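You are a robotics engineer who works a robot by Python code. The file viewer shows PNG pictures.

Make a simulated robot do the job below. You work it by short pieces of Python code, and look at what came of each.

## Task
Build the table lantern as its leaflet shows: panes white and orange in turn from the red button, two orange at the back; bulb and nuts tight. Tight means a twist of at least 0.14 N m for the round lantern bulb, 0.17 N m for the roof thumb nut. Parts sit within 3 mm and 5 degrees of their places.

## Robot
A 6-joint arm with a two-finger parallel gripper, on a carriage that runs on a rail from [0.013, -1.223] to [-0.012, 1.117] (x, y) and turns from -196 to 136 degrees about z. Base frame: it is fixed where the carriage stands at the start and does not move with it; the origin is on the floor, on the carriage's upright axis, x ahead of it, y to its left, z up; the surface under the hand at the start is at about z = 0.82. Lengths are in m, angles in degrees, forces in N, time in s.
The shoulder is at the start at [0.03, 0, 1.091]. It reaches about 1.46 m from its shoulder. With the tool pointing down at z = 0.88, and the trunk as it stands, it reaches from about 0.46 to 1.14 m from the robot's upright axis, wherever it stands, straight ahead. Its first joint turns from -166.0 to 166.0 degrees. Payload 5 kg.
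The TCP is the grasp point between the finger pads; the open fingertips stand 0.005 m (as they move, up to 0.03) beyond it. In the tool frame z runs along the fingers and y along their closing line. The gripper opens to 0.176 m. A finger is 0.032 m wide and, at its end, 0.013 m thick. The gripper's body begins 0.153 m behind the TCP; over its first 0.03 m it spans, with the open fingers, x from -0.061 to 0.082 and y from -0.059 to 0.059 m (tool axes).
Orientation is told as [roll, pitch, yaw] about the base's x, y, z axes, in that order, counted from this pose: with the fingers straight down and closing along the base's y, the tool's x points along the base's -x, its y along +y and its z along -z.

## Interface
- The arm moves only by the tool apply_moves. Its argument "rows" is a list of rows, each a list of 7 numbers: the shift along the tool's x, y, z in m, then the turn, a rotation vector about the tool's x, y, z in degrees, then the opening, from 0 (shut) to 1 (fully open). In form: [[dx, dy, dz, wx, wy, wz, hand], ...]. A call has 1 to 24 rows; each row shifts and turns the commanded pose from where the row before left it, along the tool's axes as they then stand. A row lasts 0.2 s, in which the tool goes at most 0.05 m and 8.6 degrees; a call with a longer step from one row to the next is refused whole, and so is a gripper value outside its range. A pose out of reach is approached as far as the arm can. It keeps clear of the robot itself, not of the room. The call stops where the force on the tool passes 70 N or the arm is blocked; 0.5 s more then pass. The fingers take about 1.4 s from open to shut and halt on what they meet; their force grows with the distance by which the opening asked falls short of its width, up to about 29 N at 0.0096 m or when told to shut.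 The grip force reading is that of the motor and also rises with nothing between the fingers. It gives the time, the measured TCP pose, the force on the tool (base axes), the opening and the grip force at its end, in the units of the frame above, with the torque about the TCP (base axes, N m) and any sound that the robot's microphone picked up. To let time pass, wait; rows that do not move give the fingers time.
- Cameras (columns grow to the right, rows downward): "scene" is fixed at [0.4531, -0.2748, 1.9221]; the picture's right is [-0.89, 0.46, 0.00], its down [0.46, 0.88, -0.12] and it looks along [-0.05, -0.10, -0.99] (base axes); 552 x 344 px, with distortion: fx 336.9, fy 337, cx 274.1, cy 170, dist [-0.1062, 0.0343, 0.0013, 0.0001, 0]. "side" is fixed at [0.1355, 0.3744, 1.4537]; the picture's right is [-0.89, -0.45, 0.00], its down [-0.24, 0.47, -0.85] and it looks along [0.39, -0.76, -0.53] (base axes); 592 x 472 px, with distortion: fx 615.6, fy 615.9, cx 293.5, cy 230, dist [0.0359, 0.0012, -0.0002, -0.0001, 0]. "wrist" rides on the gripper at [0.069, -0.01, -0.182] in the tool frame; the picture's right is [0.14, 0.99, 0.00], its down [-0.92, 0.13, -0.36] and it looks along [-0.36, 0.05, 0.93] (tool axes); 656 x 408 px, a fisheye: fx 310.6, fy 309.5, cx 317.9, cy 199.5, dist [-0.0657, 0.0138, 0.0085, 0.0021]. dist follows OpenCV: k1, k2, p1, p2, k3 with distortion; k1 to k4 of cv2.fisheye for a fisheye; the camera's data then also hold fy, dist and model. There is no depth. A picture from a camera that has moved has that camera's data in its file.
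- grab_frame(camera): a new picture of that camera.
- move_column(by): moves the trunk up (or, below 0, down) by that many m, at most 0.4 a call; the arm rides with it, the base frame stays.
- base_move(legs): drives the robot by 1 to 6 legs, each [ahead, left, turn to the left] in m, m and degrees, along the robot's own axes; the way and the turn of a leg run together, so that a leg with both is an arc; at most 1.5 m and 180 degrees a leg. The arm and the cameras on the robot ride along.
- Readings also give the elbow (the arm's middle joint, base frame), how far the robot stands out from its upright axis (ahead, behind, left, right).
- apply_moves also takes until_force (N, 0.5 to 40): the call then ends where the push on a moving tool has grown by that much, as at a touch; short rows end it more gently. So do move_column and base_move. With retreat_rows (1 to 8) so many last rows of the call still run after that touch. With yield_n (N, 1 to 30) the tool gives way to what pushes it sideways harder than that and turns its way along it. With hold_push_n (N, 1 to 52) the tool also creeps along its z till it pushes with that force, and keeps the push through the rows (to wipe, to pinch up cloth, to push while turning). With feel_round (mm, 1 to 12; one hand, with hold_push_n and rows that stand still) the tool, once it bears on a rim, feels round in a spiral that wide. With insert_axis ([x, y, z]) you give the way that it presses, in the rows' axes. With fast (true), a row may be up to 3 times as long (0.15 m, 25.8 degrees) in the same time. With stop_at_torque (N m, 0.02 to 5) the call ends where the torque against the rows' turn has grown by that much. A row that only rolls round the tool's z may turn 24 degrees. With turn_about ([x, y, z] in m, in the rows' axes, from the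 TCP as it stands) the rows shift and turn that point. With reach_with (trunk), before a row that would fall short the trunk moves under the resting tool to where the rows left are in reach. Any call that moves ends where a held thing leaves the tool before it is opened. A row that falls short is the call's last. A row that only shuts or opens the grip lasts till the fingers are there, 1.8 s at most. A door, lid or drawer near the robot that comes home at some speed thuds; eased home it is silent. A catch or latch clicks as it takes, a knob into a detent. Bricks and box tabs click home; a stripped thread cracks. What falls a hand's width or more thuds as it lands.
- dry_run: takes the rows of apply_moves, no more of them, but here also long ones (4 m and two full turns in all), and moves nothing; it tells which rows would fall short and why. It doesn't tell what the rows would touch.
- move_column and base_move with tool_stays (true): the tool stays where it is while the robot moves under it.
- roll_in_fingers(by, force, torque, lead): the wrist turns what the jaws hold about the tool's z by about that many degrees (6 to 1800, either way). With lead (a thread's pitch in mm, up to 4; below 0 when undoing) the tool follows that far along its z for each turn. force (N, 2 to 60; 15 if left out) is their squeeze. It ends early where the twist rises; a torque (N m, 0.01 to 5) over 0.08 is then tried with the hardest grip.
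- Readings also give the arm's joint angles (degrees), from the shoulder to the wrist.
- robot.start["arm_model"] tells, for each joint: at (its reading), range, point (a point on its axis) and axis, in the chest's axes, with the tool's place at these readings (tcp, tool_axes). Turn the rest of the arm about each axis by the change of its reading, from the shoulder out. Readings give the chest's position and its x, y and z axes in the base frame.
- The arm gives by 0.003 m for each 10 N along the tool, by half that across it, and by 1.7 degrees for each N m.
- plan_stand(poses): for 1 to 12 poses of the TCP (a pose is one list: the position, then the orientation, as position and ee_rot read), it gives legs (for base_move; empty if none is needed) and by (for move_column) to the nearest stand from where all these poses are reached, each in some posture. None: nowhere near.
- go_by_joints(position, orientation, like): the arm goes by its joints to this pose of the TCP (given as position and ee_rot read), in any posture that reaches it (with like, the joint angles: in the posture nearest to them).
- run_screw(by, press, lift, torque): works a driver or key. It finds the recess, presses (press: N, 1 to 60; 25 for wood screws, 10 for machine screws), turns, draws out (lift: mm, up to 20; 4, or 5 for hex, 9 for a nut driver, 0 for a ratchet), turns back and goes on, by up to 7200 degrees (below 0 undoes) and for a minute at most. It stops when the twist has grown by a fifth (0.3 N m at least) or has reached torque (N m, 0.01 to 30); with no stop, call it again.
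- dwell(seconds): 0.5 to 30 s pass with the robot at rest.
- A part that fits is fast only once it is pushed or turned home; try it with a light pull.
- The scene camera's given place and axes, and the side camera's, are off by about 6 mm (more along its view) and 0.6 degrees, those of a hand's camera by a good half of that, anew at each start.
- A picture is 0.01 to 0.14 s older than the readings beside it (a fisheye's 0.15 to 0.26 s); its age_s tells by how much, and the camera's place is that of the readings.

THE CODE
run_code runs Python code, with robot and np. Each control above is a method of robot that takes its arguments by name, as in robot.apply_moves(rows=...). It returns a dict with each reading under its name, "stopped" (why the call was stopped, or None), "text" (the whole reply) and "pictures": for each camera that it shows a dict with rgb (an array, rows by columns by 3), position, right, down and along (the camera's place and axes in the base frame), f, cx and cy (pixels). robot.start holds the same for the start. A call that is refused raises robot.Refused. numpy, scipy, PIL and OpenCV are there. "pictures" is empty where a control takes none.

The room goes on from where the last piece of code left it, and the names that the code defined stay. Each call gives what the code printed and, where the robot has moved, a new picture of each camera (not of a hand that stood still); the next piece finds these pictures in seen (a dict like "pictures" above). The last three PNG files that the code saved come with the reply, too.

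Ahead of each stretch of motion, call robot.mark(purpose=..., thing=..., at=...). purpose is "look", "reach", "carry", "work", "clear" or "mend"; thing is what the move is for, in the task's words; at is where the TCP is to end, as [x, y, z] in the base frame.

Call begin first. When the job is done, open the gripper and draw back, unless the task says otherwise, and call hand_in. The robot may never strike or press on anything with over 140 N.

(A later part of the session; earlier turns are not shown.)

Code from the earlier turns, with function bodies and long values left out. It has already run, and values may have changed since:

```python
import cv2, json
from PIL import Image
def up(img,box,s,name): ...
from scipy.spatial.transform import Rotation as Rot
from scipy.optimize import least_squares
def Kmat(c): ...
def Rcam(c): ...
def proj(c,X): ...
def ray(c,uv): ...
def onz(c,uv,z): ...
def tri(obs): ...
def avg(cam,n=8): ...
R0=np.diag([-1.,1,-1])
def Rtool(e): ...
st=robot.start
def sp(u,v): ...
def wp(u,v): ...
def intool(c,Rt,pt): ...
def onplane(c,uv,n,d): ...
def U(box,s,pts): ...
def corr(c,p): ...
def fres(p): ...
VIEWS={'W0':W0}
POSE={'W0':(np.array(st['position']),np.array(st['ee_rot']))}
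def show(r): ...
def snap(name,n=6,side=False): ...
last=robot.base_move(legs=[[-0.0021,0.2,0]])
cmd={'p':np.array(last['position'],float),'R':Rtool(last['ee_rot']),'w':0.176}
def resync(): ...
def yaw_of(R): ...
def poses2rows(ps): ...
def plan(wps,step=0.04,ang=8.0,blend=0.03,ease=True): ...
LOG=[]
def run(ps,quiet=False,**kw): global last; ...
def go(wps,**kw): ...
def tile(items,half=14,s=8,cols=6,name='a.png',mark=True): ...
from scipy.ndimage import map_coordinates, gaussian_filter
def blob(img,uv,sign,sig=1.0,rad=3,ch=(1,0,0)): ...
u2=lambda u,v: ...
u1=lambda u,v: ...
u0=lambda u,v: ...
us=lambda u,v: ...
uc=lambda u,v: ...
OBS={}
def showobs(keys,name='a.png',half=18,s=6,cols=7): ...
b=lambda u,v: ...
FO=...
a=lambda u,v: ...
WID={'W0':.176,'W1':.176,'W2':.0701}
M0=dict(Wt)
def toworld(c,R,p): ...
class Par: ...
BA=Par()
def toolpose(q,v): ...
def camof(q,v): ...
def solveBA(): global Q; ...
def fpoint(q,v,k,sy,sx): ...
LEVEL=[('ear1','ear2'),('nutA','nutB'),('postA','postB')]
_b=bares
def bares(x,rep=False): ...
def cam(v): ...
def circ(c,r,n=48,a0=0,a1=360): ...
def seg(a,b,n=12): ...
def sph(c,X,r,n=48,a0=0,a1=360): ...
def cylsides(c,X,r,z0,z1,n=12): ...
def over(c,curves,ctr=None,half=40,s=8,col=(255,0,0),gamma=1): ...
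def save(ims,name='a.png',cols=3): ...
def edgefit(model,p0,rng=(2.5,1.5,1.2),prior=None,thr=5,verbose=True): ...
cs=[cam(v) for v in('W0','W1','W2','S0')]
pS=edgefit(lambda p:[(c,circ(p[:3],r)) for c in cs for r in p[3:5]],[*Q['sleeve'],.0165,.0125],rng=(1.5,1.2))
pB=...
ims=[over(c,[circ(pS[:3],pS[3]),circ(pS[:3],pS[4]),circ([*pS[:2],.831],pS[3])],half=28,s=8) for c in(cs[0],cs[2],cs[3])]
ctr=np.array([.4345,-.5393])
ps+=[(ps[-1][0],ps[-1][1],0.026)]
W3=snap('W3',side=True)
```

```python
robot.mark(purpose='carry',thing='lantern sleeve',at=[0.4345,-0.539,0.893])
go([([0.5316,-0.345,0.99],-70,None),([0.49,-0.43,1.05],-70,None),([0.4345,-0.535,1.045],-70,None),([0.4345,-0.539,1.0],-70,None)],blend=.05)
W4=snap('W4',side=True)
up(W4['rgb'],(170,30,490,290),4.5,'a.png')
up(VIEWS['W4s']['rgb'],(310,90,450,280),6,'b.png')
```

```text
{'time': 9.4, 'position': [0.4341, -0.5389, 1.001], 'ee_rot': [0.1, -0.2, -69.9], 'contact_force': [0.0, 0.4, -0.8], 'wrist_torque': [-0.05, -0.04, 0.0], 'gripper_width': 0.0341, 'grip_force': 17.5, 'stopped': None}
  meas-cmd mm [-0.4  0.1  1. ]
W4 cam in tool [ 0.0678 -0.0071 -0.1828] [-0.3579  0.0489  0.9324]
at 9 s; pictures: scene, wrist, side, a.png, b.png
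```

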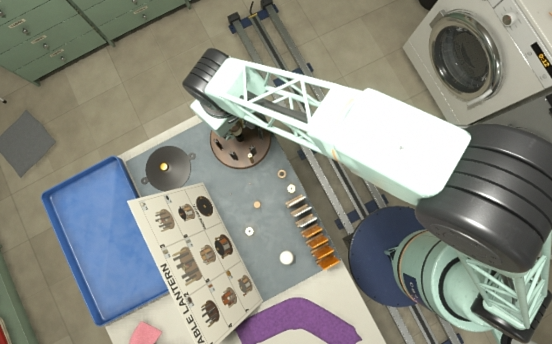

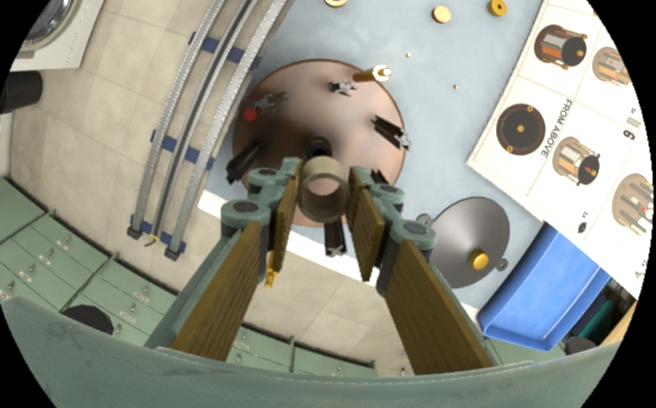

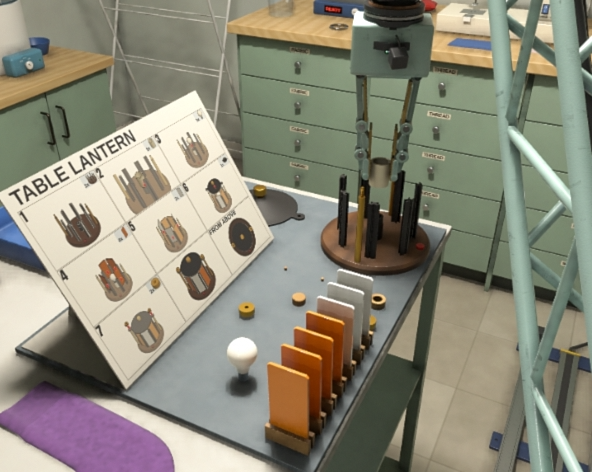

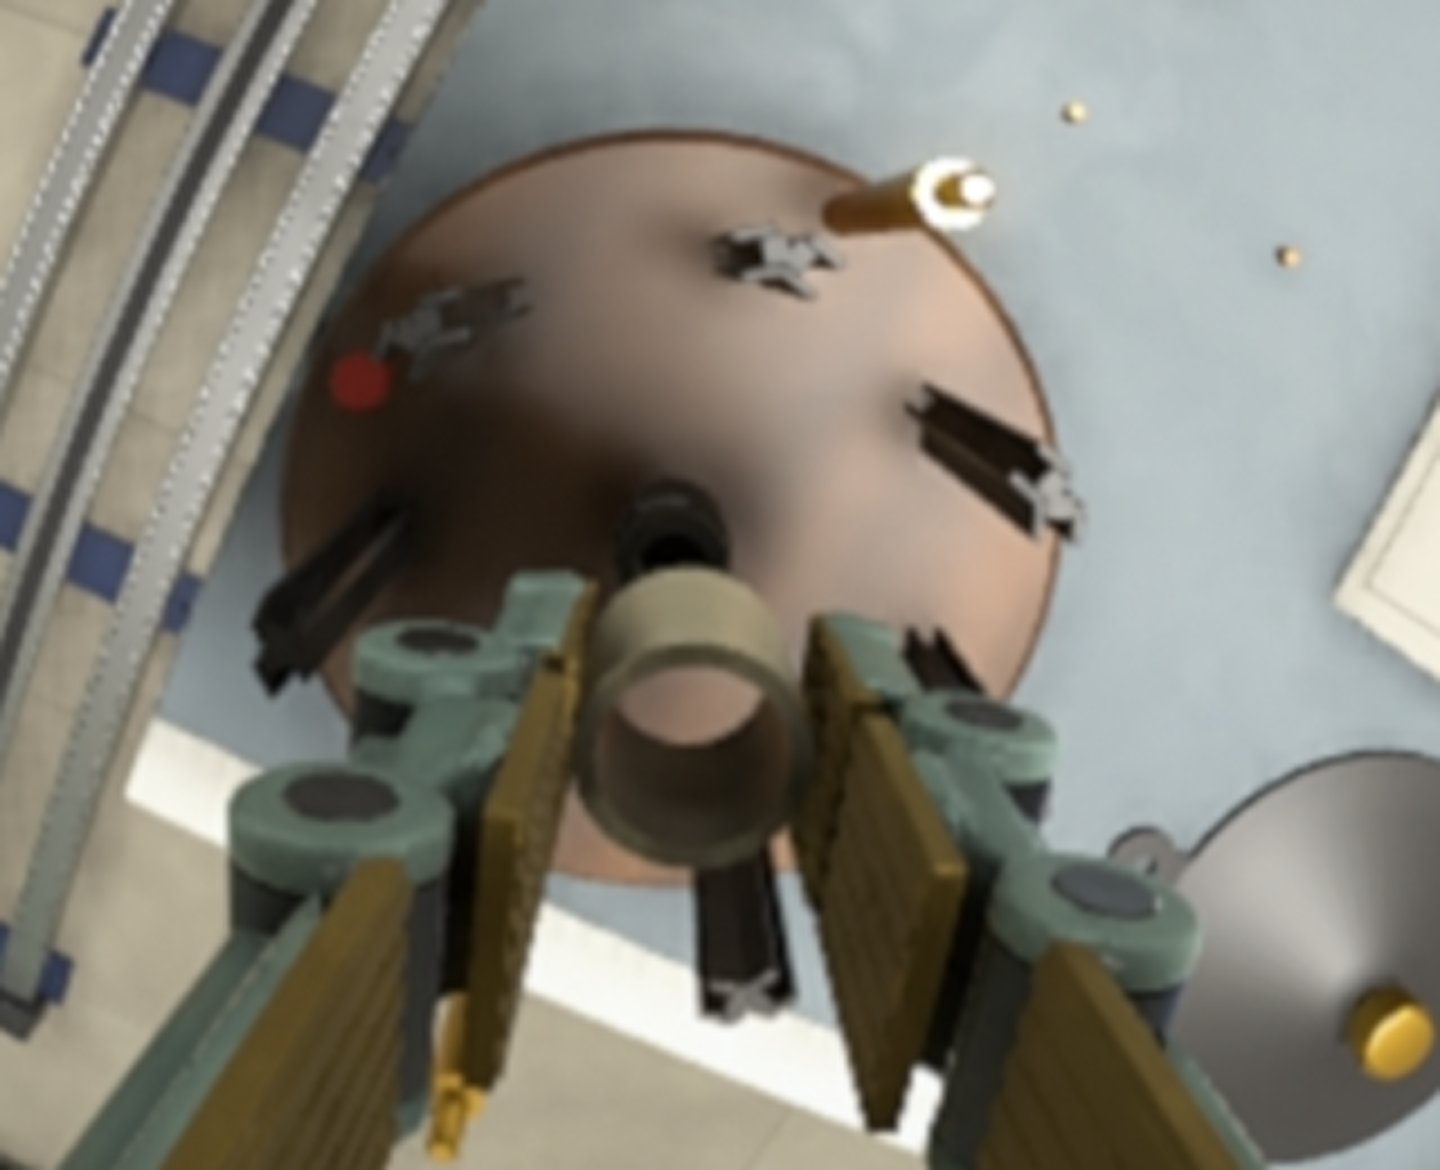

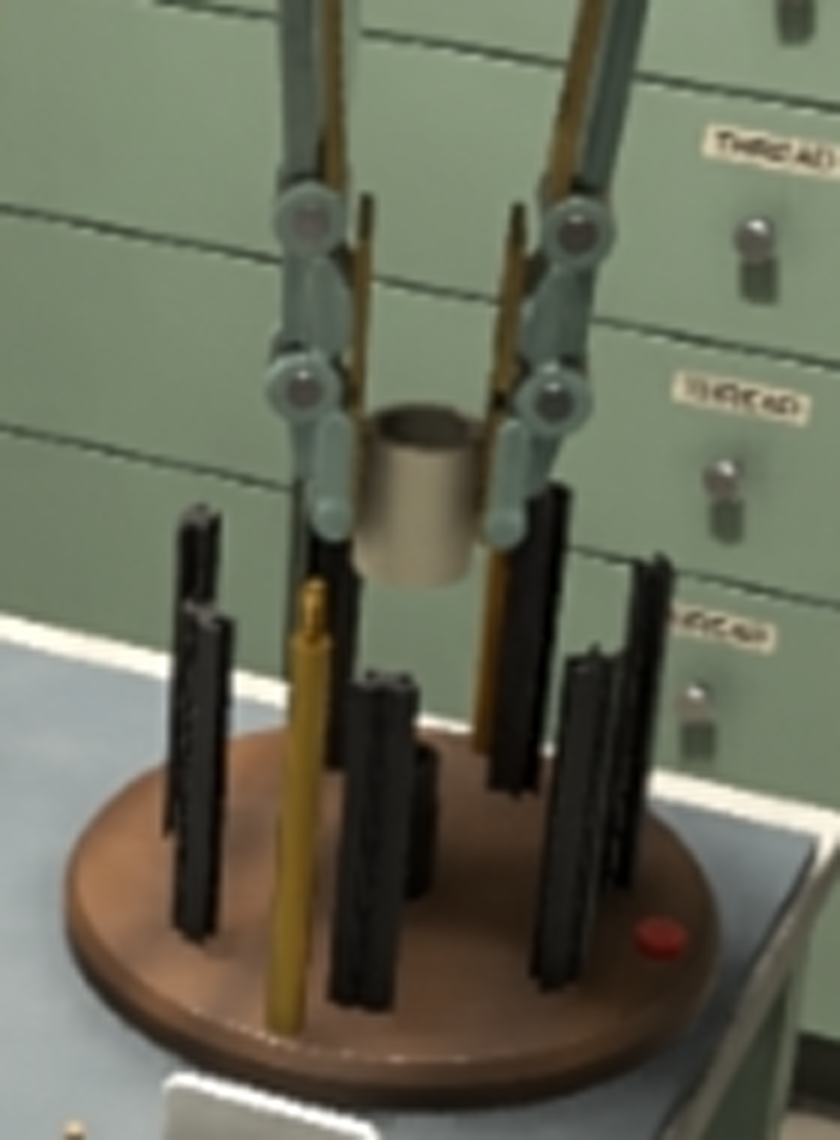

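```python
u3=lambda u,v:U((200,60),5,[(u,v)])[0];u4=lambda u,v:U((170,30),4.5,[(u,v)])[0]
OBS['nutA']['W3']=blob(W3['rgb'],u3(951,176),-1,2.5);OBS['nutB']['W3']=blob(W3['rgb'],(141,67),-1,2);OBS['disc']['W3']=u3(355,367);OBS['crumb2']['W3']=blob(W3['rgb'],u3(516,912),1,2)
OBS['crumb1']['W4']=blob(W4['rgb'],u4(1074,112),1,1.3);OBS['crumb2']['W4']=blob(W4['rgb'],u4(1288,257),1,1.3);OBS['nutA']['W4']=blob(W4['rgb'],(500,6.5),-1,1.3);OBS['disc']['W4']=blob(W4['rgb'],(443,14.5),1,5)
OBS['knob']['W4']=u4(1396,1040);OBS['leaf1']['W4']=u4(1333,603);OBS['rodNs']['W4']=u4(951,193);OBS['postA']['W4']=u4(1050,493)
OBS['rodNt']=dict(W4=u4(978,188),S0=np.array(sp(420,418)),W2=u2(371,598))
OBS['rodSt']=dict(W4=u4(443,1150),S0=np.array(sp(699,97)))
OBS['button']=dict(W4=u4(360,382),S0=np.array(sp(881,882)))
OBS['postC']=dict(W4=u4(745,997),S0=np.array(sp(458,260)),W1=u1(103,43))
OBS['postF']=dict(W4=u4(420,332),S0=np.array(sp(789,520)),W2=u2(276,596))
OBS['postG']=dict(W4=u4(787,258),S0=np.array(sp(510,545)),W2=u2(358,576))
WID.update(W3=.0341,W4=.0341)
for k,sy,uv in[('k2',-1,u3(337,562)),('k2',1,u3(944,643)),('k1',-1,u3(228,733)),('k1',1,u3(1079,840))]:FO.append(('W3','W3',k,sy,1,uv,.4))
FO+=[('W3','W3','tip',-1,1,u3(514,497),.7),('W3','W3','tip',1,1,u3(753,531),.7)]
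for k,sy,uv in[('k2',-1,u4(437,640)),('k2',1,u4(985,714)),('k1',-1,u4(342,796)),('k1',1,u4(1107,890))]:FO.append(('W4','W4',k,sy,1,uv,.4))
a=lambda u,v:U((220,200),8,[(u,v)])[0]
for k,sy,uv in [('k1',1,a(250,293)),('k2',1,a(263,507)),('k1',-1,a(612,320)),('k2',-1,a(605,533))]: FO.append(('S0','W3',k,sy,1,uv,.3))
a=lambda u,v:U((310,90),6,[(u,v)])[0]
for k,sy,uv in [('k1',1,a(308,219)),('k2',1,a(302,388)),('k1',-1,a(577,233)),('k2',-1,a(554,402))]: FO.append(('S0','W4',k,sy,1,uv,.3))
BA.add('L',[.4345,-.539,0,.069,.9555,.0872,.976,.99])
PA=dict(postB=0,postA=1,postG=2,postF=3,postC=-1)
def pol(L,r,a,z):return np.array([L[0]+r*np.cos(L[2]+np.radians(a)),L[1]+r*np.sin(L[2]+np.radians(a)),z])
_b2=bares
def bares(x,rep=False):
    q=BA.un(x);L=q['L'];o=[_b2(x,rep)]
    for k,i in PA.items():o.append((q[k]-pol(L,L[3],i*360/7,L[4]))/.0003)
    o+=[(q['rodNs']-pol(L,L[5],90,L[6]))/.0002,(q['rodNt']-pol(L,L[5],90,L[7]))/.0002,(q['rodSt']-pol(L,L[5],-90,L[7]))/.0003]
    return np.concatenate(o)
solveBA()
```

```text
Traceback (most recent call last):
  File "code15", line 25, in bares
    q=BA.un(x);L=q['L'];o=[_b2(x,rep)]
                           ~~~^^^^^^^
  File "code11", line 12, in bares
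    q=BA.un(x);o=[_b(x,rep),[(q[a][2]-q[b][2])/.0003 for a,b in LEVEL],q['fo']/.002]
                  ~~^^^^^^^
  File "code10", line 62, in bares
    R,p=toolpose(q,pv);e=proj(cams[v],R@fpoint(q,pv,k,sy,sx)+p)[0]-uv;out.append(e/sg)
                                        ~~~~~~^^^^^^^^^^^^^^
  File "code11", line 4, in fpoint
    g=q['fg'];zt,dw,toe=q['zt'+v];h=WID[v]/2+dw
              ^^^^^^^^^
ValueError: not enough values to unpack (expected 3, got 1)
at 9 s; pictures: none, as the robot has not moved
```

```python
for k in('ztW3','ztW4'):BA.d[k]=np.array([.029,0,.02])
solveBA()
```

```text
ear1 S0 [0.1 0.6]
knob W4 [-0.   0.6]
leaf1 W0 [-0.5 -0.1]
leaf2 S0 [-0.5 -0.3]
postA W1 [-0.  -0.7]
postB W1 [0.8 0.1]
postF W2 [-1.  -1.7]
postG S0 [0.7 0.1]
postG W2 [4.1 0.1]
W0 W0 db -1 1 [-1.3  1.7]
W0 W0 mb -1 1 [-1.8  0.5]
W0 W0 k1 1 1 [-0.7  0.1]
W2 W2 tip 1 -1 [0.7 1.7]
W2 W2 k1 1 1 [ 0.8 -0.2]
S0 W2 k1 -1 1 [-0.5 -0.2]
cost 121.24611668455637 384 143
h [-0.0034 -0.      0.0028 -0.001  -0.0009  0.0036] [0.2 0.5 1.3 1.8 1.3 0.7]
S [ 0.0021  0.0006 -0.0045  0.0037  0.0018  0.005 ] [2.1 2.6 2.9 2.2 2.  1.5]
C [ 0.0059 -0.0028  0.0046 -0.0088 -0.0022  0.003 ] [4.3 3.8 3.  3.5 3.9 2.4]
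fg [ 0.0154  0.0168  0.0165 -0.0416 -0.0483 -0.0911 -0.045  -0.0954 -0.    ] [0.1 0.3 0.5 0.8 0.9 0.8 0.8 0.8 0.7]
nW2 [-0.001   0.0001 -0.0005 -0.0008 -0.0009 -0.0024] [0.6 0.6 0.6 1.9 1.6 1.5]
nW1 [-0.0009  0.0005 -0.0007 -0.0016 -0.0022 -0.0008] [0.7 0.6 0.7 1.8 2.1 1.5]
nW0 [-0.0001  0.0002  0.0007  0.0005  0.0005 -0.0027] [0.7 0.7 0.7 1.7 1.8 1.5]
ztW0 [0.0048 0.001  0.0175] [ 1.   0.5 11. ]
ztW2 [0.0293 0.0007 0.0211] [ 1.   0.3 10. ]
nutA [ 0.5403 -0.2598  0.8436] [0.7 0.7 1.5]
nutB [ 0.3602 -0.3188  0.8437] [1.  0.7 1.6]
crumb1 [ 0.4714 -0.3939  0.8361] [0.7 0.7 1.6]
crumb2 [ 0.5416 -0.3932  0.8366] [0.7 0.6 1.6]
ear1 [ 0.6005 -0.5628  0.8318] [0.8 0.8 1.7]
ear2 [ 0.7752 -0.5613  0.8317] [1.1 0.9 1.7]
disc [ 0.4808 -0.3234  0.8411] [0.7 0.7 1.6]
ring [ 0.3657 -0.3748  0.8428] [0.9 0.8 1.7]
sleeve [ 0.531  -0.3379  0.8723] [0.7 0.6 1.5]
knob [ 0.6887 -0.5617  0.875 ] [0.8 0.8 1.6]
leaf1 [ 0.6051 -0.4673  0.8359] [0.7 0.7 1.6]
leaf2 [ 0.7571 -0.4661  1.0947] [0.9 0.6 1.4]
rodNs [ 0.4325 -0.4518  0.9753] [0.7 0.6 1.4]
postA [ 0.4758 -0.4847  0.955 ] [0.7 0.6 1.4]
postB [ 0.5027 -0.5393  0.9552] [0.7 0.7 1.4]
fo [ 0.0001 -0.0002  0.0005] [0.6 0.5 0.7]
L [ 0.4336 -0.5395  0.0123  0.0689  0.9552  0.0878  0.9753  0.9906] [0.7 0.7 2.5 0.3 1.4 0.4 1.4 1.4]
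nW3 [ 0.0006  0.0002 -0.0002 -0.0003  0.0001  0.    ] [0.6 0.6 0.7 2.4 2.1 1.8]
nW4 [ 0.002  -0.0011  0.0008  0.0071  0.0002  0.0023] [0.7 0.6 0.6 2.4 1.6 1.6]
ztW3 [ 0.0298 -0.0002  0.0281] [ 1.   0.3 10.1]
ztW4 [0.0301 0.0001 0.0256] [ 1.   0.4 10.6]
rodNt [ 0.4326 -0.4516  0.9907] [0.7 0.6 1.4]
rodSt [ 0.4348 -0.6271  0.9905] [0.8 0.9 1.4]
button [ 0.3497 -0.5408  0.8531] [1.  0.9 1.7]
postC [ 0.477  -0.5927  0.955 ] [0.7 0.8 1.4]
postF [ 0.3712 -0.5106  0.9551] [0.8 0.7 1.4]
postG [ 0.4174 -0.4724  0.9554] [0.7 0.6 1.4]
mount [ 0.0676 -0.0132 -0.1794] [-0.358   0.0498  0.9324]
at 9 s; pictures: none, as the robot has not moved
```

```python
del OBS['postG']['W2'];del OBS['postF']['W2']
import io,contextlib
def qsolve():
    with contextlib.redirect_stdout(io.StringIO()) as f: solveBA()
    t=f.getvalue();print(t[:t.index('\nh ')]);print('L',Q['L'],'mount',corr(M0,Q['h'])['position'])
qsolve()
for v in POSE:
    c=cam(v);g=VIEWS[v];Rg=Rcam(g)
    R,p=toolpose(Q,v)
    print(v,'cam-given base',np.round((c['position']-g['position'])*1000,1),'camframe',np.round(Rg@(c['position']-g['position'])*1000,1),np.round(Rot.from_matrix(Rcam(c)@Rg.T).as_rotvec(degrees=True),2),'tool',p,np.round(Rot.from_matrix(R@R0).as_euler('xyz',degrees=True),2))
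am=st['arm_model']
def fk(r):
    p=np.array(am['tcp']);R=np.array(am['tool_axes']).T
    for i in range(6,-1,-1):
        Rj=Rot.from_rotvec(np.array(am['axis'][i])*np.radians(r['joint angles'][i]-am['at'][i])).as_matrix();o=np.array(am['point'][i]);p=o+Rj@(p-o);R=Rj@R
    C=np.array(r['chest axes']).T;return np.array(r['chest position'])+C@p,np.round(Rot.from_matrix(C@R@R0).as_euler('xyz',degrees=True),2)
for p,R,r in LOG:print(p,r['position'],r['ee_rot'],fk(r),r['chest position'],r['joint angles'])
def tcam(v):
    d=corr(M0,Q['h']);d['rgb']=VIEWS[v]['rgb'];return d
def scam(v):
    R,p=toolpose(Q,v);return intool(cam(v+'s'),R,p)
def slv(p):
    o=[]
    for v in('W3','W4'):
        c=tcam(v);o+=[(c,circ(p[:3],p[7])),(c,circ(p[:3],p[6],24,120,240)),(c,circ(p[3:6],p[6],24,-70,60))]
    o.append((tcam('W4'),circ(p[3:6],p[7],16,125,215)))
    c=scam('W4');o+=[(c,circ(p[:3],p[7],20,-70,70)),(c,circ(p[3:6],p[6],20,-70,70)),(c,circ(p[:3],p[6],20,120,240))]
    return o
ph=edgefit(slv,[0,0,.003,0,0,.045,.017,.013],rng=(2,1.5,1))
m=slv(ph);save([over(tcam('W4'),[k for c,k in m[3:7]],half=40),over(scam('W4'),[k for c,k in m[7:]],half=40)])
c=cam('W4');L=Q['L']
save(over(c,[circ([*L[:2],.849],.0125),circ([*L[:2],.887],.0125),circ([*L[:2],.887],.007),circ([*L[:2],.849],.099,100)],half=100,s=6,gamma=.6),'b.png')
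```

```text
ear1 S0 [0.1 0.5]
knob W2 [-0.1 -0.5]
knob W4 [0.  0.5]
leaf1 W0 [-0.5 -0.1]
leaf2 S0 [-0.5 -0.3]
postA W1 [ 0.  -0.6]
postA W4 [0.1 0.5]
postB W1 [0.8 0.1]
W0 W0 db -1 1 [-1.3  1.7]
W0 W0 mb -1 1 [-1.8  0.5]
W0 W0 k1 1 1 [-0.7  0.1]
W2 W2 tip 1 -1 [0.7 1.7]
W2 W2 k1 1 1 [ 0.8 -0.2]
S0 W2 k1 -1 1 [-0.5 -0.2]
cost 82.06919987883686 380 143
L [ 0.4335 -0.5394  0.0108  0.0691  0.955   0.0877  0.9754  0.9908] mount [ 0.0676 -0.0132 -0.1795]
W0 cam-given base [-0.3 -5.6 -3.3] camframe [-5.5 -2.2  2.7] [-0.08 -0.02  0.05] tool [ 0.6418 -0.5875  1.1489] [ 0.03  0.02 -0.05]
W1 cam-given base [-1.6 -4.8 -4.8] camframe [-4.5 -3.8  3.7] [ 0.01  0.08 -0.03] tool [ 0.6365 -0.3953  1.1486] [-0.09 -0.13 -0.24]
W2 cam-given base [-3.3 -3.3 -3.9] camframe [-4.4 -0.1  4.1] [ 0.14  0.09 -0.08] tool [ 0.5329 -0.3372  1.0102] [ -0.07  -0.35 -69.9 ]
W3 cam-given base [-3.3 -2.8 -3.6] camframe [-4.2 -0.4  3.7] [ 0.09 -0.01 -0.02] tool [ 0.5302 -0.3379  0.8751] [  0.08  -0.12 -69.98]
W4 cam-given base [-3.7 -4.6 -2. ] camframe [-5.5  1.4  2.8] [-0.35 -0.22  0.1 ] tool [ 0.436  -0.5399  1.0018] [  0.22   0.18 -69.82]
[ 0.533 -0.337  1.01 ] [0.5339, -0.3372, 1.0106] [-0.1, -0.3, -69.8] (array([ 0.5338, -0.3359,  1.0087]), array([ -0.1 ,  -0.15, -69.8 ])) [-0.0015, 0.1949, 1.0902] [46.1, 29.6, 0.0, 103.9, -0.2, 46.4, 23.6]
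[ 0.5316 -0.3382  0.877 ] [0.5296, -0.338, 0.8754] [0.1, -0.1, -70.0] (array([ 0.5309, -0.3368,  0.8735]), array([  0.01,   0.11, -69.92])) [-0.0015, 0.1949, 1.0902] [46.4, 38.0, 0.0, 108.6, 0.1, 33.5, 23.2]
[ 0.4345 -0.539   1.    ] [0.4341, -0.5389, 1.001] [0.1, -0.2, -69.9] (array([ 0.4361, -0.538 ,  0.9995]), array([  0.08,   0.  , -69.9 ])) [-0.0016, 0.195, 1.0902] [60.7, 37.8, 0.0, 88.7, 0.1, 53.5, 8.9]
fit [-0.0018  0.      0.0047 -0.0009 -0.0003  0.046   0.0172  0.0137] sd [0.08 0.05 0.17 0.11 0.08 0.33 0.05 0.03] rms 0.26
at 9 s; pictures: a.png, b.png
```

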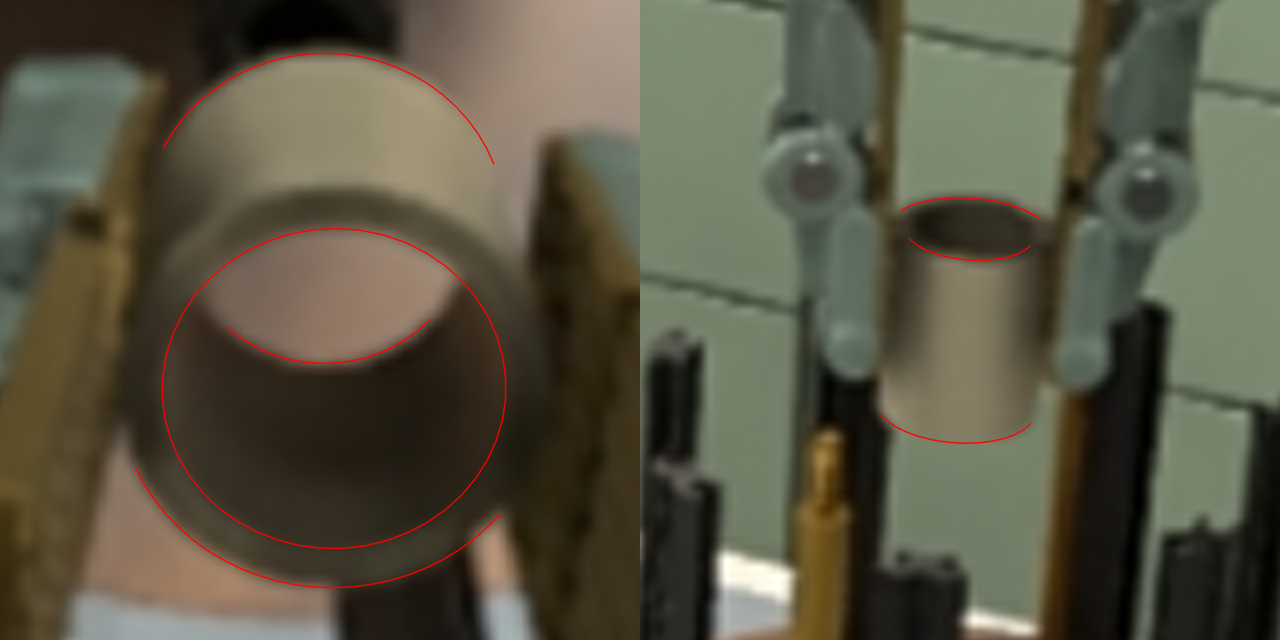

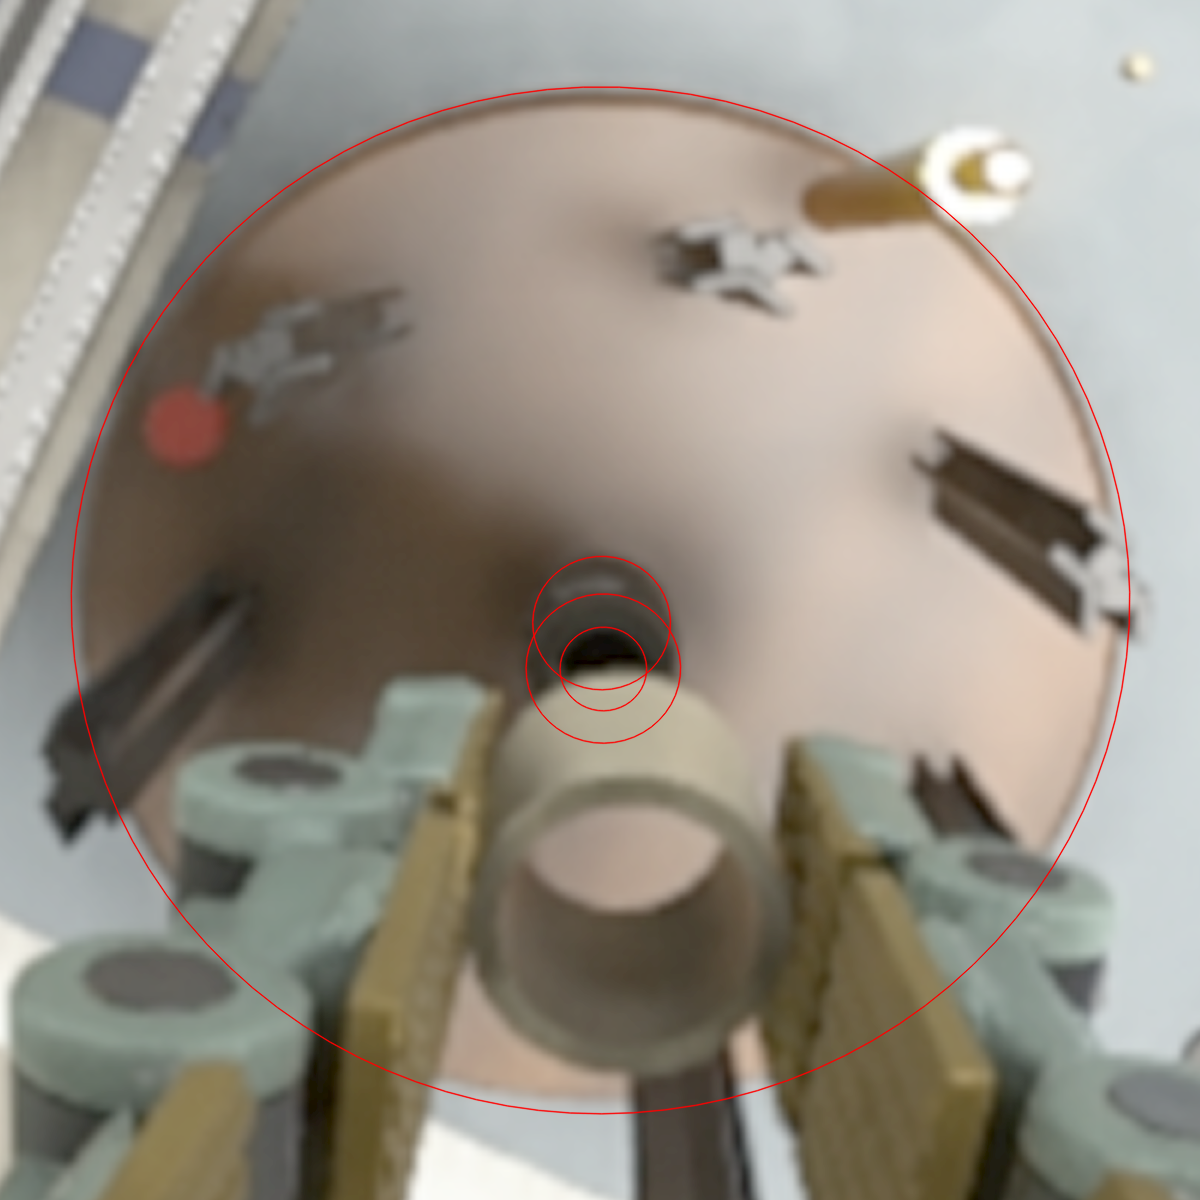

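```python
def plate(p):
    o=[]
    for v,a in(('W4',[(35,80),(100,198),(285,300)]),('W0',[(-85,35)]),('W1',[(-35,80)]),('W2',[(95,170),(-15,20)]),('W3',[(60,165)])):
        c=cam(v);o+=[(c,circ([p[0],p[1],p[2]],p[3],max(6,int((b-a_)/3)),a_,b)) for a_,b in a]
    return o
pP=edgefit(plate,[*L[:2],.846,.098])
def ncam(v,n):
    p,e=POSE[v];R=Rot.from_rotvec(n[3:]).as_matrix()@Rtool(e);d=toworld(corr(M0,Q['h']),R,p+n[:3]);d['rgb']=VIEWS[v]['rgb'];return d
go([(cmd['p']+[-.002,.0012,-.060],-70,None)],step=.025)
print(fk(last))
W5=snap('W5',side=True)
up(W5['rgb'],(130,10,530,330),3.6,'a.png')
up(VIEWS['W5s']['rgb'],(310,110,450,280),6,'b.png')
```

```text
fit [ 0.4328 -0.5384  0.8509  0.0968] sd [0.07 0.08 0.17 0.06] rms 0.45
{'time': 10.6, 'position': [0.4324, -0.538, 0.939], 'ee_rot': [0.1, -0.1, -70.0], 'contact_force': [-0.2, 1.0, 0.1], 'wrist_torque': [-0.02, -0.03, -0.01], 'gripper_width': 0.0341, 'grip_force': 17.6, 'stopped': None}
  meas-cmd mm [-0.1 -0.2 -1. ]
(array([ 0.4322, -0.5368,  0.9386]), array([  0.07,   0.01, -70.01]))
W5 cam in tool [ 0.0701 -0.0084 -0.1834] [-0.3581  0.0484  0.9325]
at 11 s; pictures: scene, wrist, side, a.png, b.png
```

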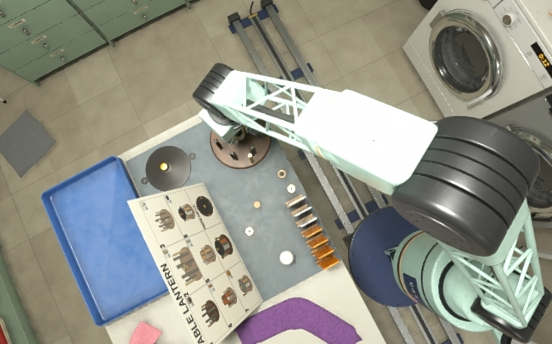

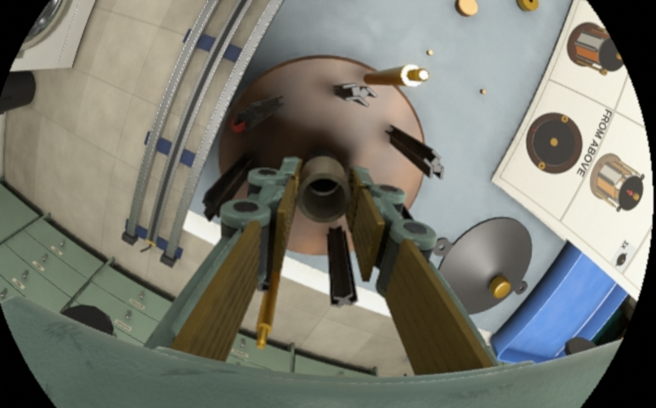

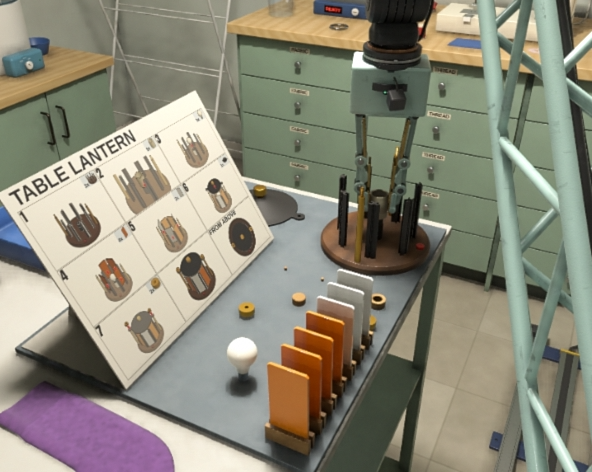

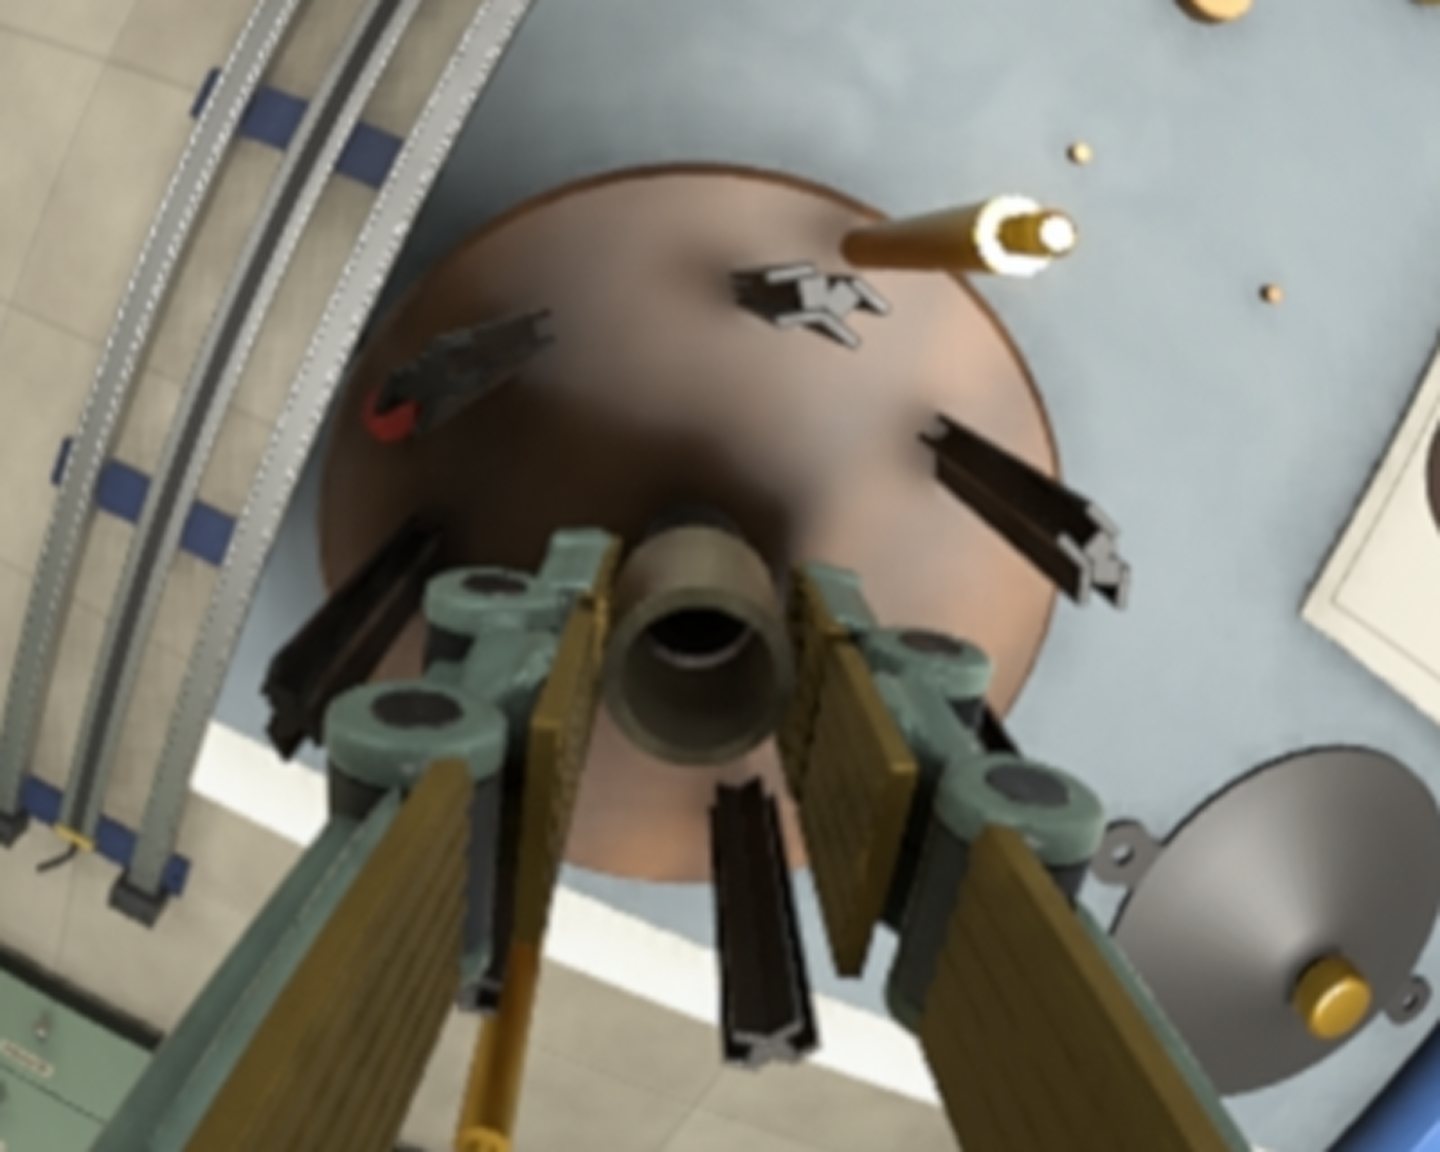

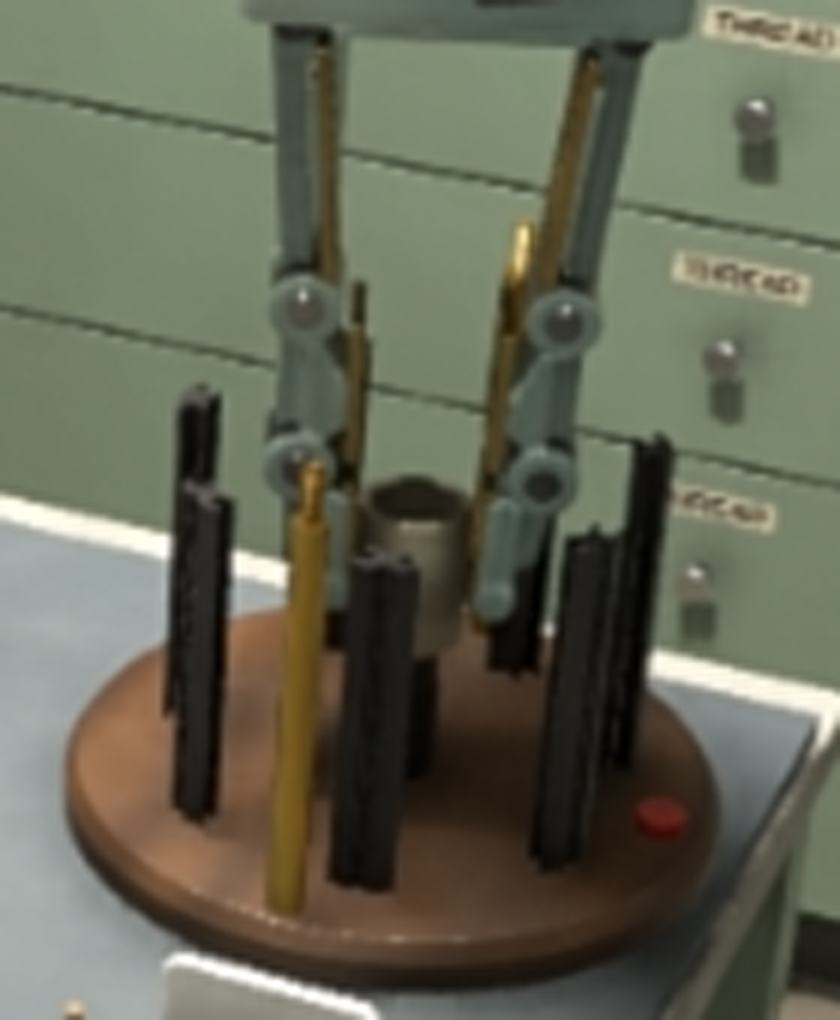

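```python
u5=lambda u,v:U((130,10),3.6,[(u,v)])[0]
OBS['crumb1']['W5']=blob(W5['rgb'],u5(1079,152),1,1.5);OBS['crumb2']['W5']=blob(W5['rgb'],u5(1272,294),1,1.5)
OBS['rodNt']['W5']=blob(W5['rgb'],u5(1056,233),1,3,ch=(0,0,1));OBS['rodNs']['W5']=u5(1018,236);OBS['rodNt']['W4']=blob(W4['rgb'],u4(978,188),1,2.3,ch=(0,0,1))
OBS['leaf1']['W5']=u5(1301,612);OBS['knob']['W5']=u5(1336,1003);OBS['ear1']['W5']=u5(1125,853);OBS['ear2']['W5']=u5(1408,1000)
OBS['postG']['W5']=u5(828,296);OBS['postA']['W5']=u5(1103,560);OBS['postC']['W5']=u5(768,1047)
WID['W5']=.0341
for f in list(FO):
    if f[0]=='W4':FO.append(('W5','W5',*f[2:]))
a=lambda u,v:U((310,110),6,[(u,v)])[0]
for k,sy,uv in [('k1',1,a(303,308)),('k1',-1,a(564,321)),('k2',-1,a(541,484))]: FO.append(('S0','W5',k,sy,1,uv,.3))
BA.add('ztW5',[.03,0,.025]);qsolve()
def tp(v):
    R,p=toolpose(Q,v);print(v,p,np.round(Rot.from_matrix(R@R0).as_euler('xyz',degrees=True),2));return R,p
for v in POSE:R,p=tp(v)
L=Q['L'];print('sleeve bottom',R@ph[3:6]+p)
c=cam('W5')
save(over(c,[circ([*L[:2],.849],.012),circ([*L[:2],.887],.012),circ([*L[:2],.887],.0075),circ(R@ph[3:6]+p,.0135)],half=40,s=12,gamma=.5),'a.png')
```

```text
ear1 W5 [-0.6 -0.1]
ear2 W0 [ 0.5 -0. ]
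knob W2 [-0.2 -0.8]
knob W5 [0.6 0.4]
leaf1 W0 [-0.5 -0.2]
leaf1 W4 [-0.1 -0.6]
leaf2 S0 [-0.5 -0.3]
postA W4 [0.6 0.8]
postA W5 [-0.9 -0.3]
postB W1 [0.7 0.2]
postG W4 [ 0.1 -0.5]
postG S0 [0.5 0.4]
postG W5 [-0.   0.6]
W0 W0 db -1 1 [-1.3  1.8]
W0 W0 mb -1 1 [-1.8  0.6]
W0 W0 k1 1 1 [-0.6  0.1]
W2 W2 tip 1 -1 [0.7 1.6]
W2 W2 k1 1 1 [ 0.9 -0.2]
S0 W2 k1 -1 1 [-0.5 -0.2]
S0 W5 k1 -1 1 [-0.1  0.5]
cost 108.39883089886496 424 152
L [ 0.4334 -0.5394  0.009   0.0693  0.9549  0.0877  0.975   0.9905] mount [ 0.0675 -0.0132 -0.1794]
W0 [ 0.6419 -0.5875  1.1487] [ 0.02 -0.   -0.05]
W1 [ 0.6365 -0.3954  1.1486] [-0.1  -0.15 -0.24]
W2 [ 0.533  -0.3371  1.01  ] [ -0.06  -0.36 -69.89]
W3 [ 0.5303 -0.3378  0.8749] [  0.09  -0.11 -69.98]
W4 [ 0.4359 -0.5398  1.0018] [  0.18   0.18 -69.89]
W5 [ 0.4322 -0.5382  0.9397] [  0.08  -0.11 -69.95]
sleeve bottom [ 0.4323 -0.5393  0.8937]
at 11 s; pictures: a.png
```

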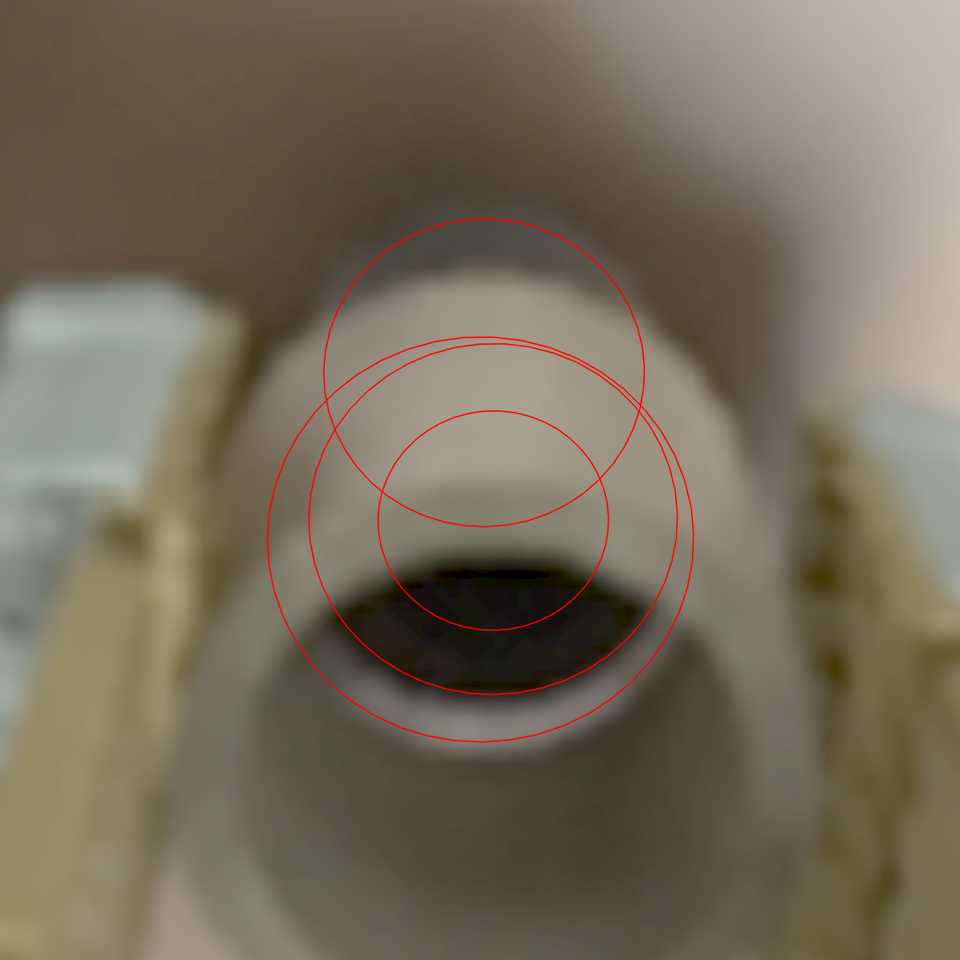

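```python
p0=cmd['p']+[.0009,-.0001,0]
ps=[(np.array([p0[0],p0[1],z]),cmd['R'],cmd['w']) for z in [.937,.933,.929,.924,.919,.914,.909,.904,.900,.897,.895,.893,.891,.889]]
r=run(ps,until_force=5);print(r['text'],fk(r))
```

```text
STOPPED time: 12.4
position: [0.4321, -0.5375, 0.9205]
ee_rot: [0.1, -0.1, -70.0]
contact_force: [0.4, 0.6, -1.1]
wrist_torque: [0.0, 0.01, 0.0]
gripper_width: 0.0341
grip_force: 17.1
joint angles: [60.9, 41.7, 0.0, 92.0, 0.1, 46.3, 8.7]
elbow: [0.2509, -0.2126, 1.5459]
joints allow a turn about the tool's z of: [160.0, -180.0]
trunk travel left (down, up): [-0.058, 0.292]
robot x, y, heading: [-0.0014, 0.1954, -0.2]
stands out: [0.507, 0.247, 1.154, 1.65]
chest position: [-0.0015, 0.1949, 1.0902]
chest axes: [[1.0, -0.0042, 0.0], [0.0042, 1.0, -0.0001], [0.0, 0.0001, 1.0]]
stopped in row 7: the force on the tool changed by as much as was asked; the commanded pose now lies on the row's line, as far along as the tool got
time: 12.4
position: [0.4321, -0.5375, 0.9205]
ee_rot: [0.1, -0.1, -70.0]
contact_force: [0.4, 0.6, -1.1]
wrist_torque: [0.0, 0.01, 0.0]
gripper_width: 0.0341
grip_force: 17.1
joint angles: [60.9, 41.7, 0.0, 92.0, 0.1, 46.3, 8.7]
elbow: [0.2509, -0.2126, 1.5459]
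joints allow a turn about the tool's z of: [160.0, -180.0]
trunk travel left (down, up): [-0.058, 0.292]
robot x, y, heading: [-0.0014, 0.1954, -0.2]
stands out: [0.507, 0.247, 1.154, 1.65]
chest position: [-0.0015, 0.1949, 1.0902]
chest axes: [[1.0, -0.0042, 0.0], [0.0042, 1.0, -0.0001], [0.0, 0.0001, 1.0]]
stopped in row 7: the force on the tool changed by as much as was asked; the commanded pose now lies on the row's line, as far along as the tool got (array([ 0.4329, -0.538 ,  0.92  ]), array([  0.07,   0.  , -69.9 ]))
at 12 s; pictures: scene, wrist, side
```

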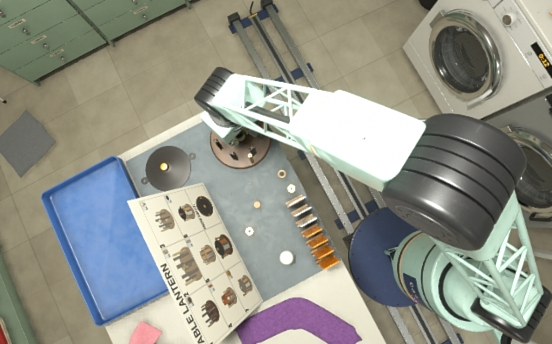

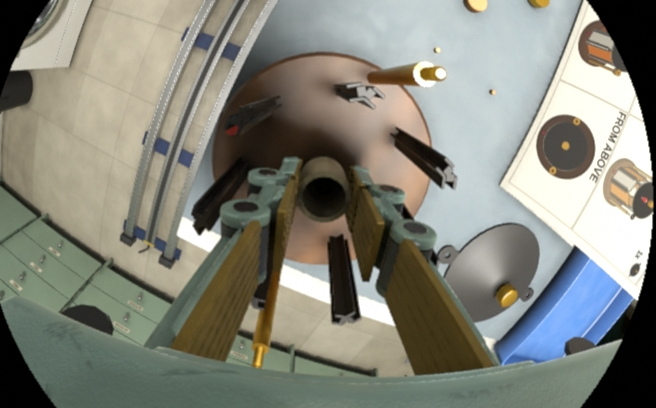

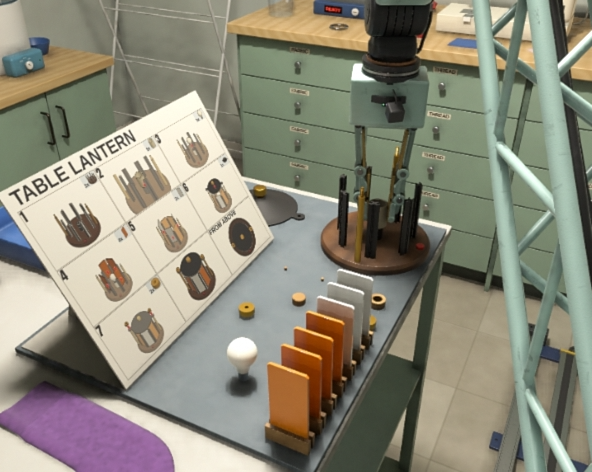

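```python
W6=snap('W6',side=True)
TRK={'crumb1':(1,.0017,(1,0,0)),'crumb2':(1,.0017,(1,0,0)),'rodNt':(1,.0013,(0,0,1))}
def autotrack(v,keys,ref=None,zn=None,half=.011):
    """match a flat patch round each landmark from a reference view"""
    c=cam(v)
    for k in keys:
        rv=ref if ref in OBS[k] else min([w for w in OBS[k] if w in POSE and w!=v],key=lambda w:np.linalg.norm(cam(w)['position']-c['position']))
        cr=cam(rv);X=onz(cr,OBS[k][rv],Q[k][2])[0];hf=.005 if k[:3]=='rod' or k[:3]=='cru' else half
        def patch(c,h):
            g=np.arange(-h,h+1e-6,.0001);xx,yy=np.meshgrid(g,g);uv=proj(c,np.c_[xx.ravel()+X[0],yy.ravel()+X[1],np.full(xx.size,X[2])]).astype(np.float32).reshape(*xx.shape,2)
            return cv2.remap(c['rgb'],uv[...,0],uv[...,1],cv2.INTER_CUBIC)
        m=cv2.matchTemplate(patch(c,hf+.004),patch(cr,hf),cv2.TM_CCOEFF_NORMED);_,s,_,l=cv2.minMaxLoc(m)
        uv=proj(c,X+[(l[0]-40)*.0001,(l[1]-40)*.0001,0])[0];print(k,rv,round(s,2),l)
        if s>.7 and 0<min(l) and max(l)<80:OBS[k][v]=uv
autotrack('W6',['crumb1','crumb2','rodNt','postG','postA','postC','leaf1','knob','ear1'],'W5');qsolve();R,p=tp('W6');L=Q['L'];print(R@ph[3:6]+p)
ims=[]
for v in('W0','W3','W4','W6s','S0','W6'):
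    c=cam(v);ims.append(over(c,[],ctr=proj(c,[*L[:2],.87])[0],half=30,s=8,gamma=.5))
save(ims)
ims=[]
for v in('W0','W3','W4','W6s','S0','W6'):
    c=cam(v);ims.append(over(c,[circ([*L[:2],.847],.013),circ([*L[:2],.873],.013),circ([*L[:2],.886],.012)],ctr=proj(c,[*L[:2],.87])[0],half=30,s=8,gamma=.5))
save(ims,'b.png')
```

```text
W6 cam in tool [ 0.0667 -0.0086 -0.1825] [-0.3566  0.0494  0.933 ]
crumb1 W5 0.99 (38, 54)
crumb2 W5 1.0 (39, 53)
rodNt W5 0.98 (40, 50)
postG W5 0.99 (38, 50)
postA W5 0.99 (39, 50)
postC W5 0.98 (37, 52)
leaf1 W5 0.99 (36, 54)
knob W5 0.99 (32, 57)
ear1 W5 0.88 (36, 56)
ear1 W0 [0.6 0.3]
ear1 W2 [0.1 0.5]
ear2 W0 [ 0.6 -0. ]
knob W2 [-0.2 -1. ]
leaf1 W0 [-0.5 -0.2]
leaf1 W1 [ 0.5 -0.5]
leaf1 W4 [-0.  -0.7]
postA W0 [0.3 0.5]
postA W4 [0.9 0.9]
postB W1 [0.7 0.2]
postG W4 [ 0.1 -0.8]
postG S0 [0.6 0.4]
W0 W0 db -1 1 [-1.3  1.8]
W0 W0 mb -1 1 [-1.8  0.6]
W0 W0 k1 1 1 [-0.7  0.1]
W2 W2 tip 1 -1 [0.7 1.6]
W2 W2 k1 1 1 [ 0.9 -0.1]
S0 W2 k1 -1 1 [-0.5 -0.2]
S0 W5 k1 -1 1 [-0.1  0.5]
cost 118.03731160343244 448 158
L [ 0.4334 -0.5392  0.0084  0.0694  0.9549  0.0877  0.975   0.9905] mount [ 0.0675 -0.0132 -0.1792]
W6 [ 0.4323 -0.5384  0.9205] [  0.14  -0.22 -70.01]
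[ 0.4325 -0.5395  0.8745]
at 12 s; pictures: a.png, b.png
```

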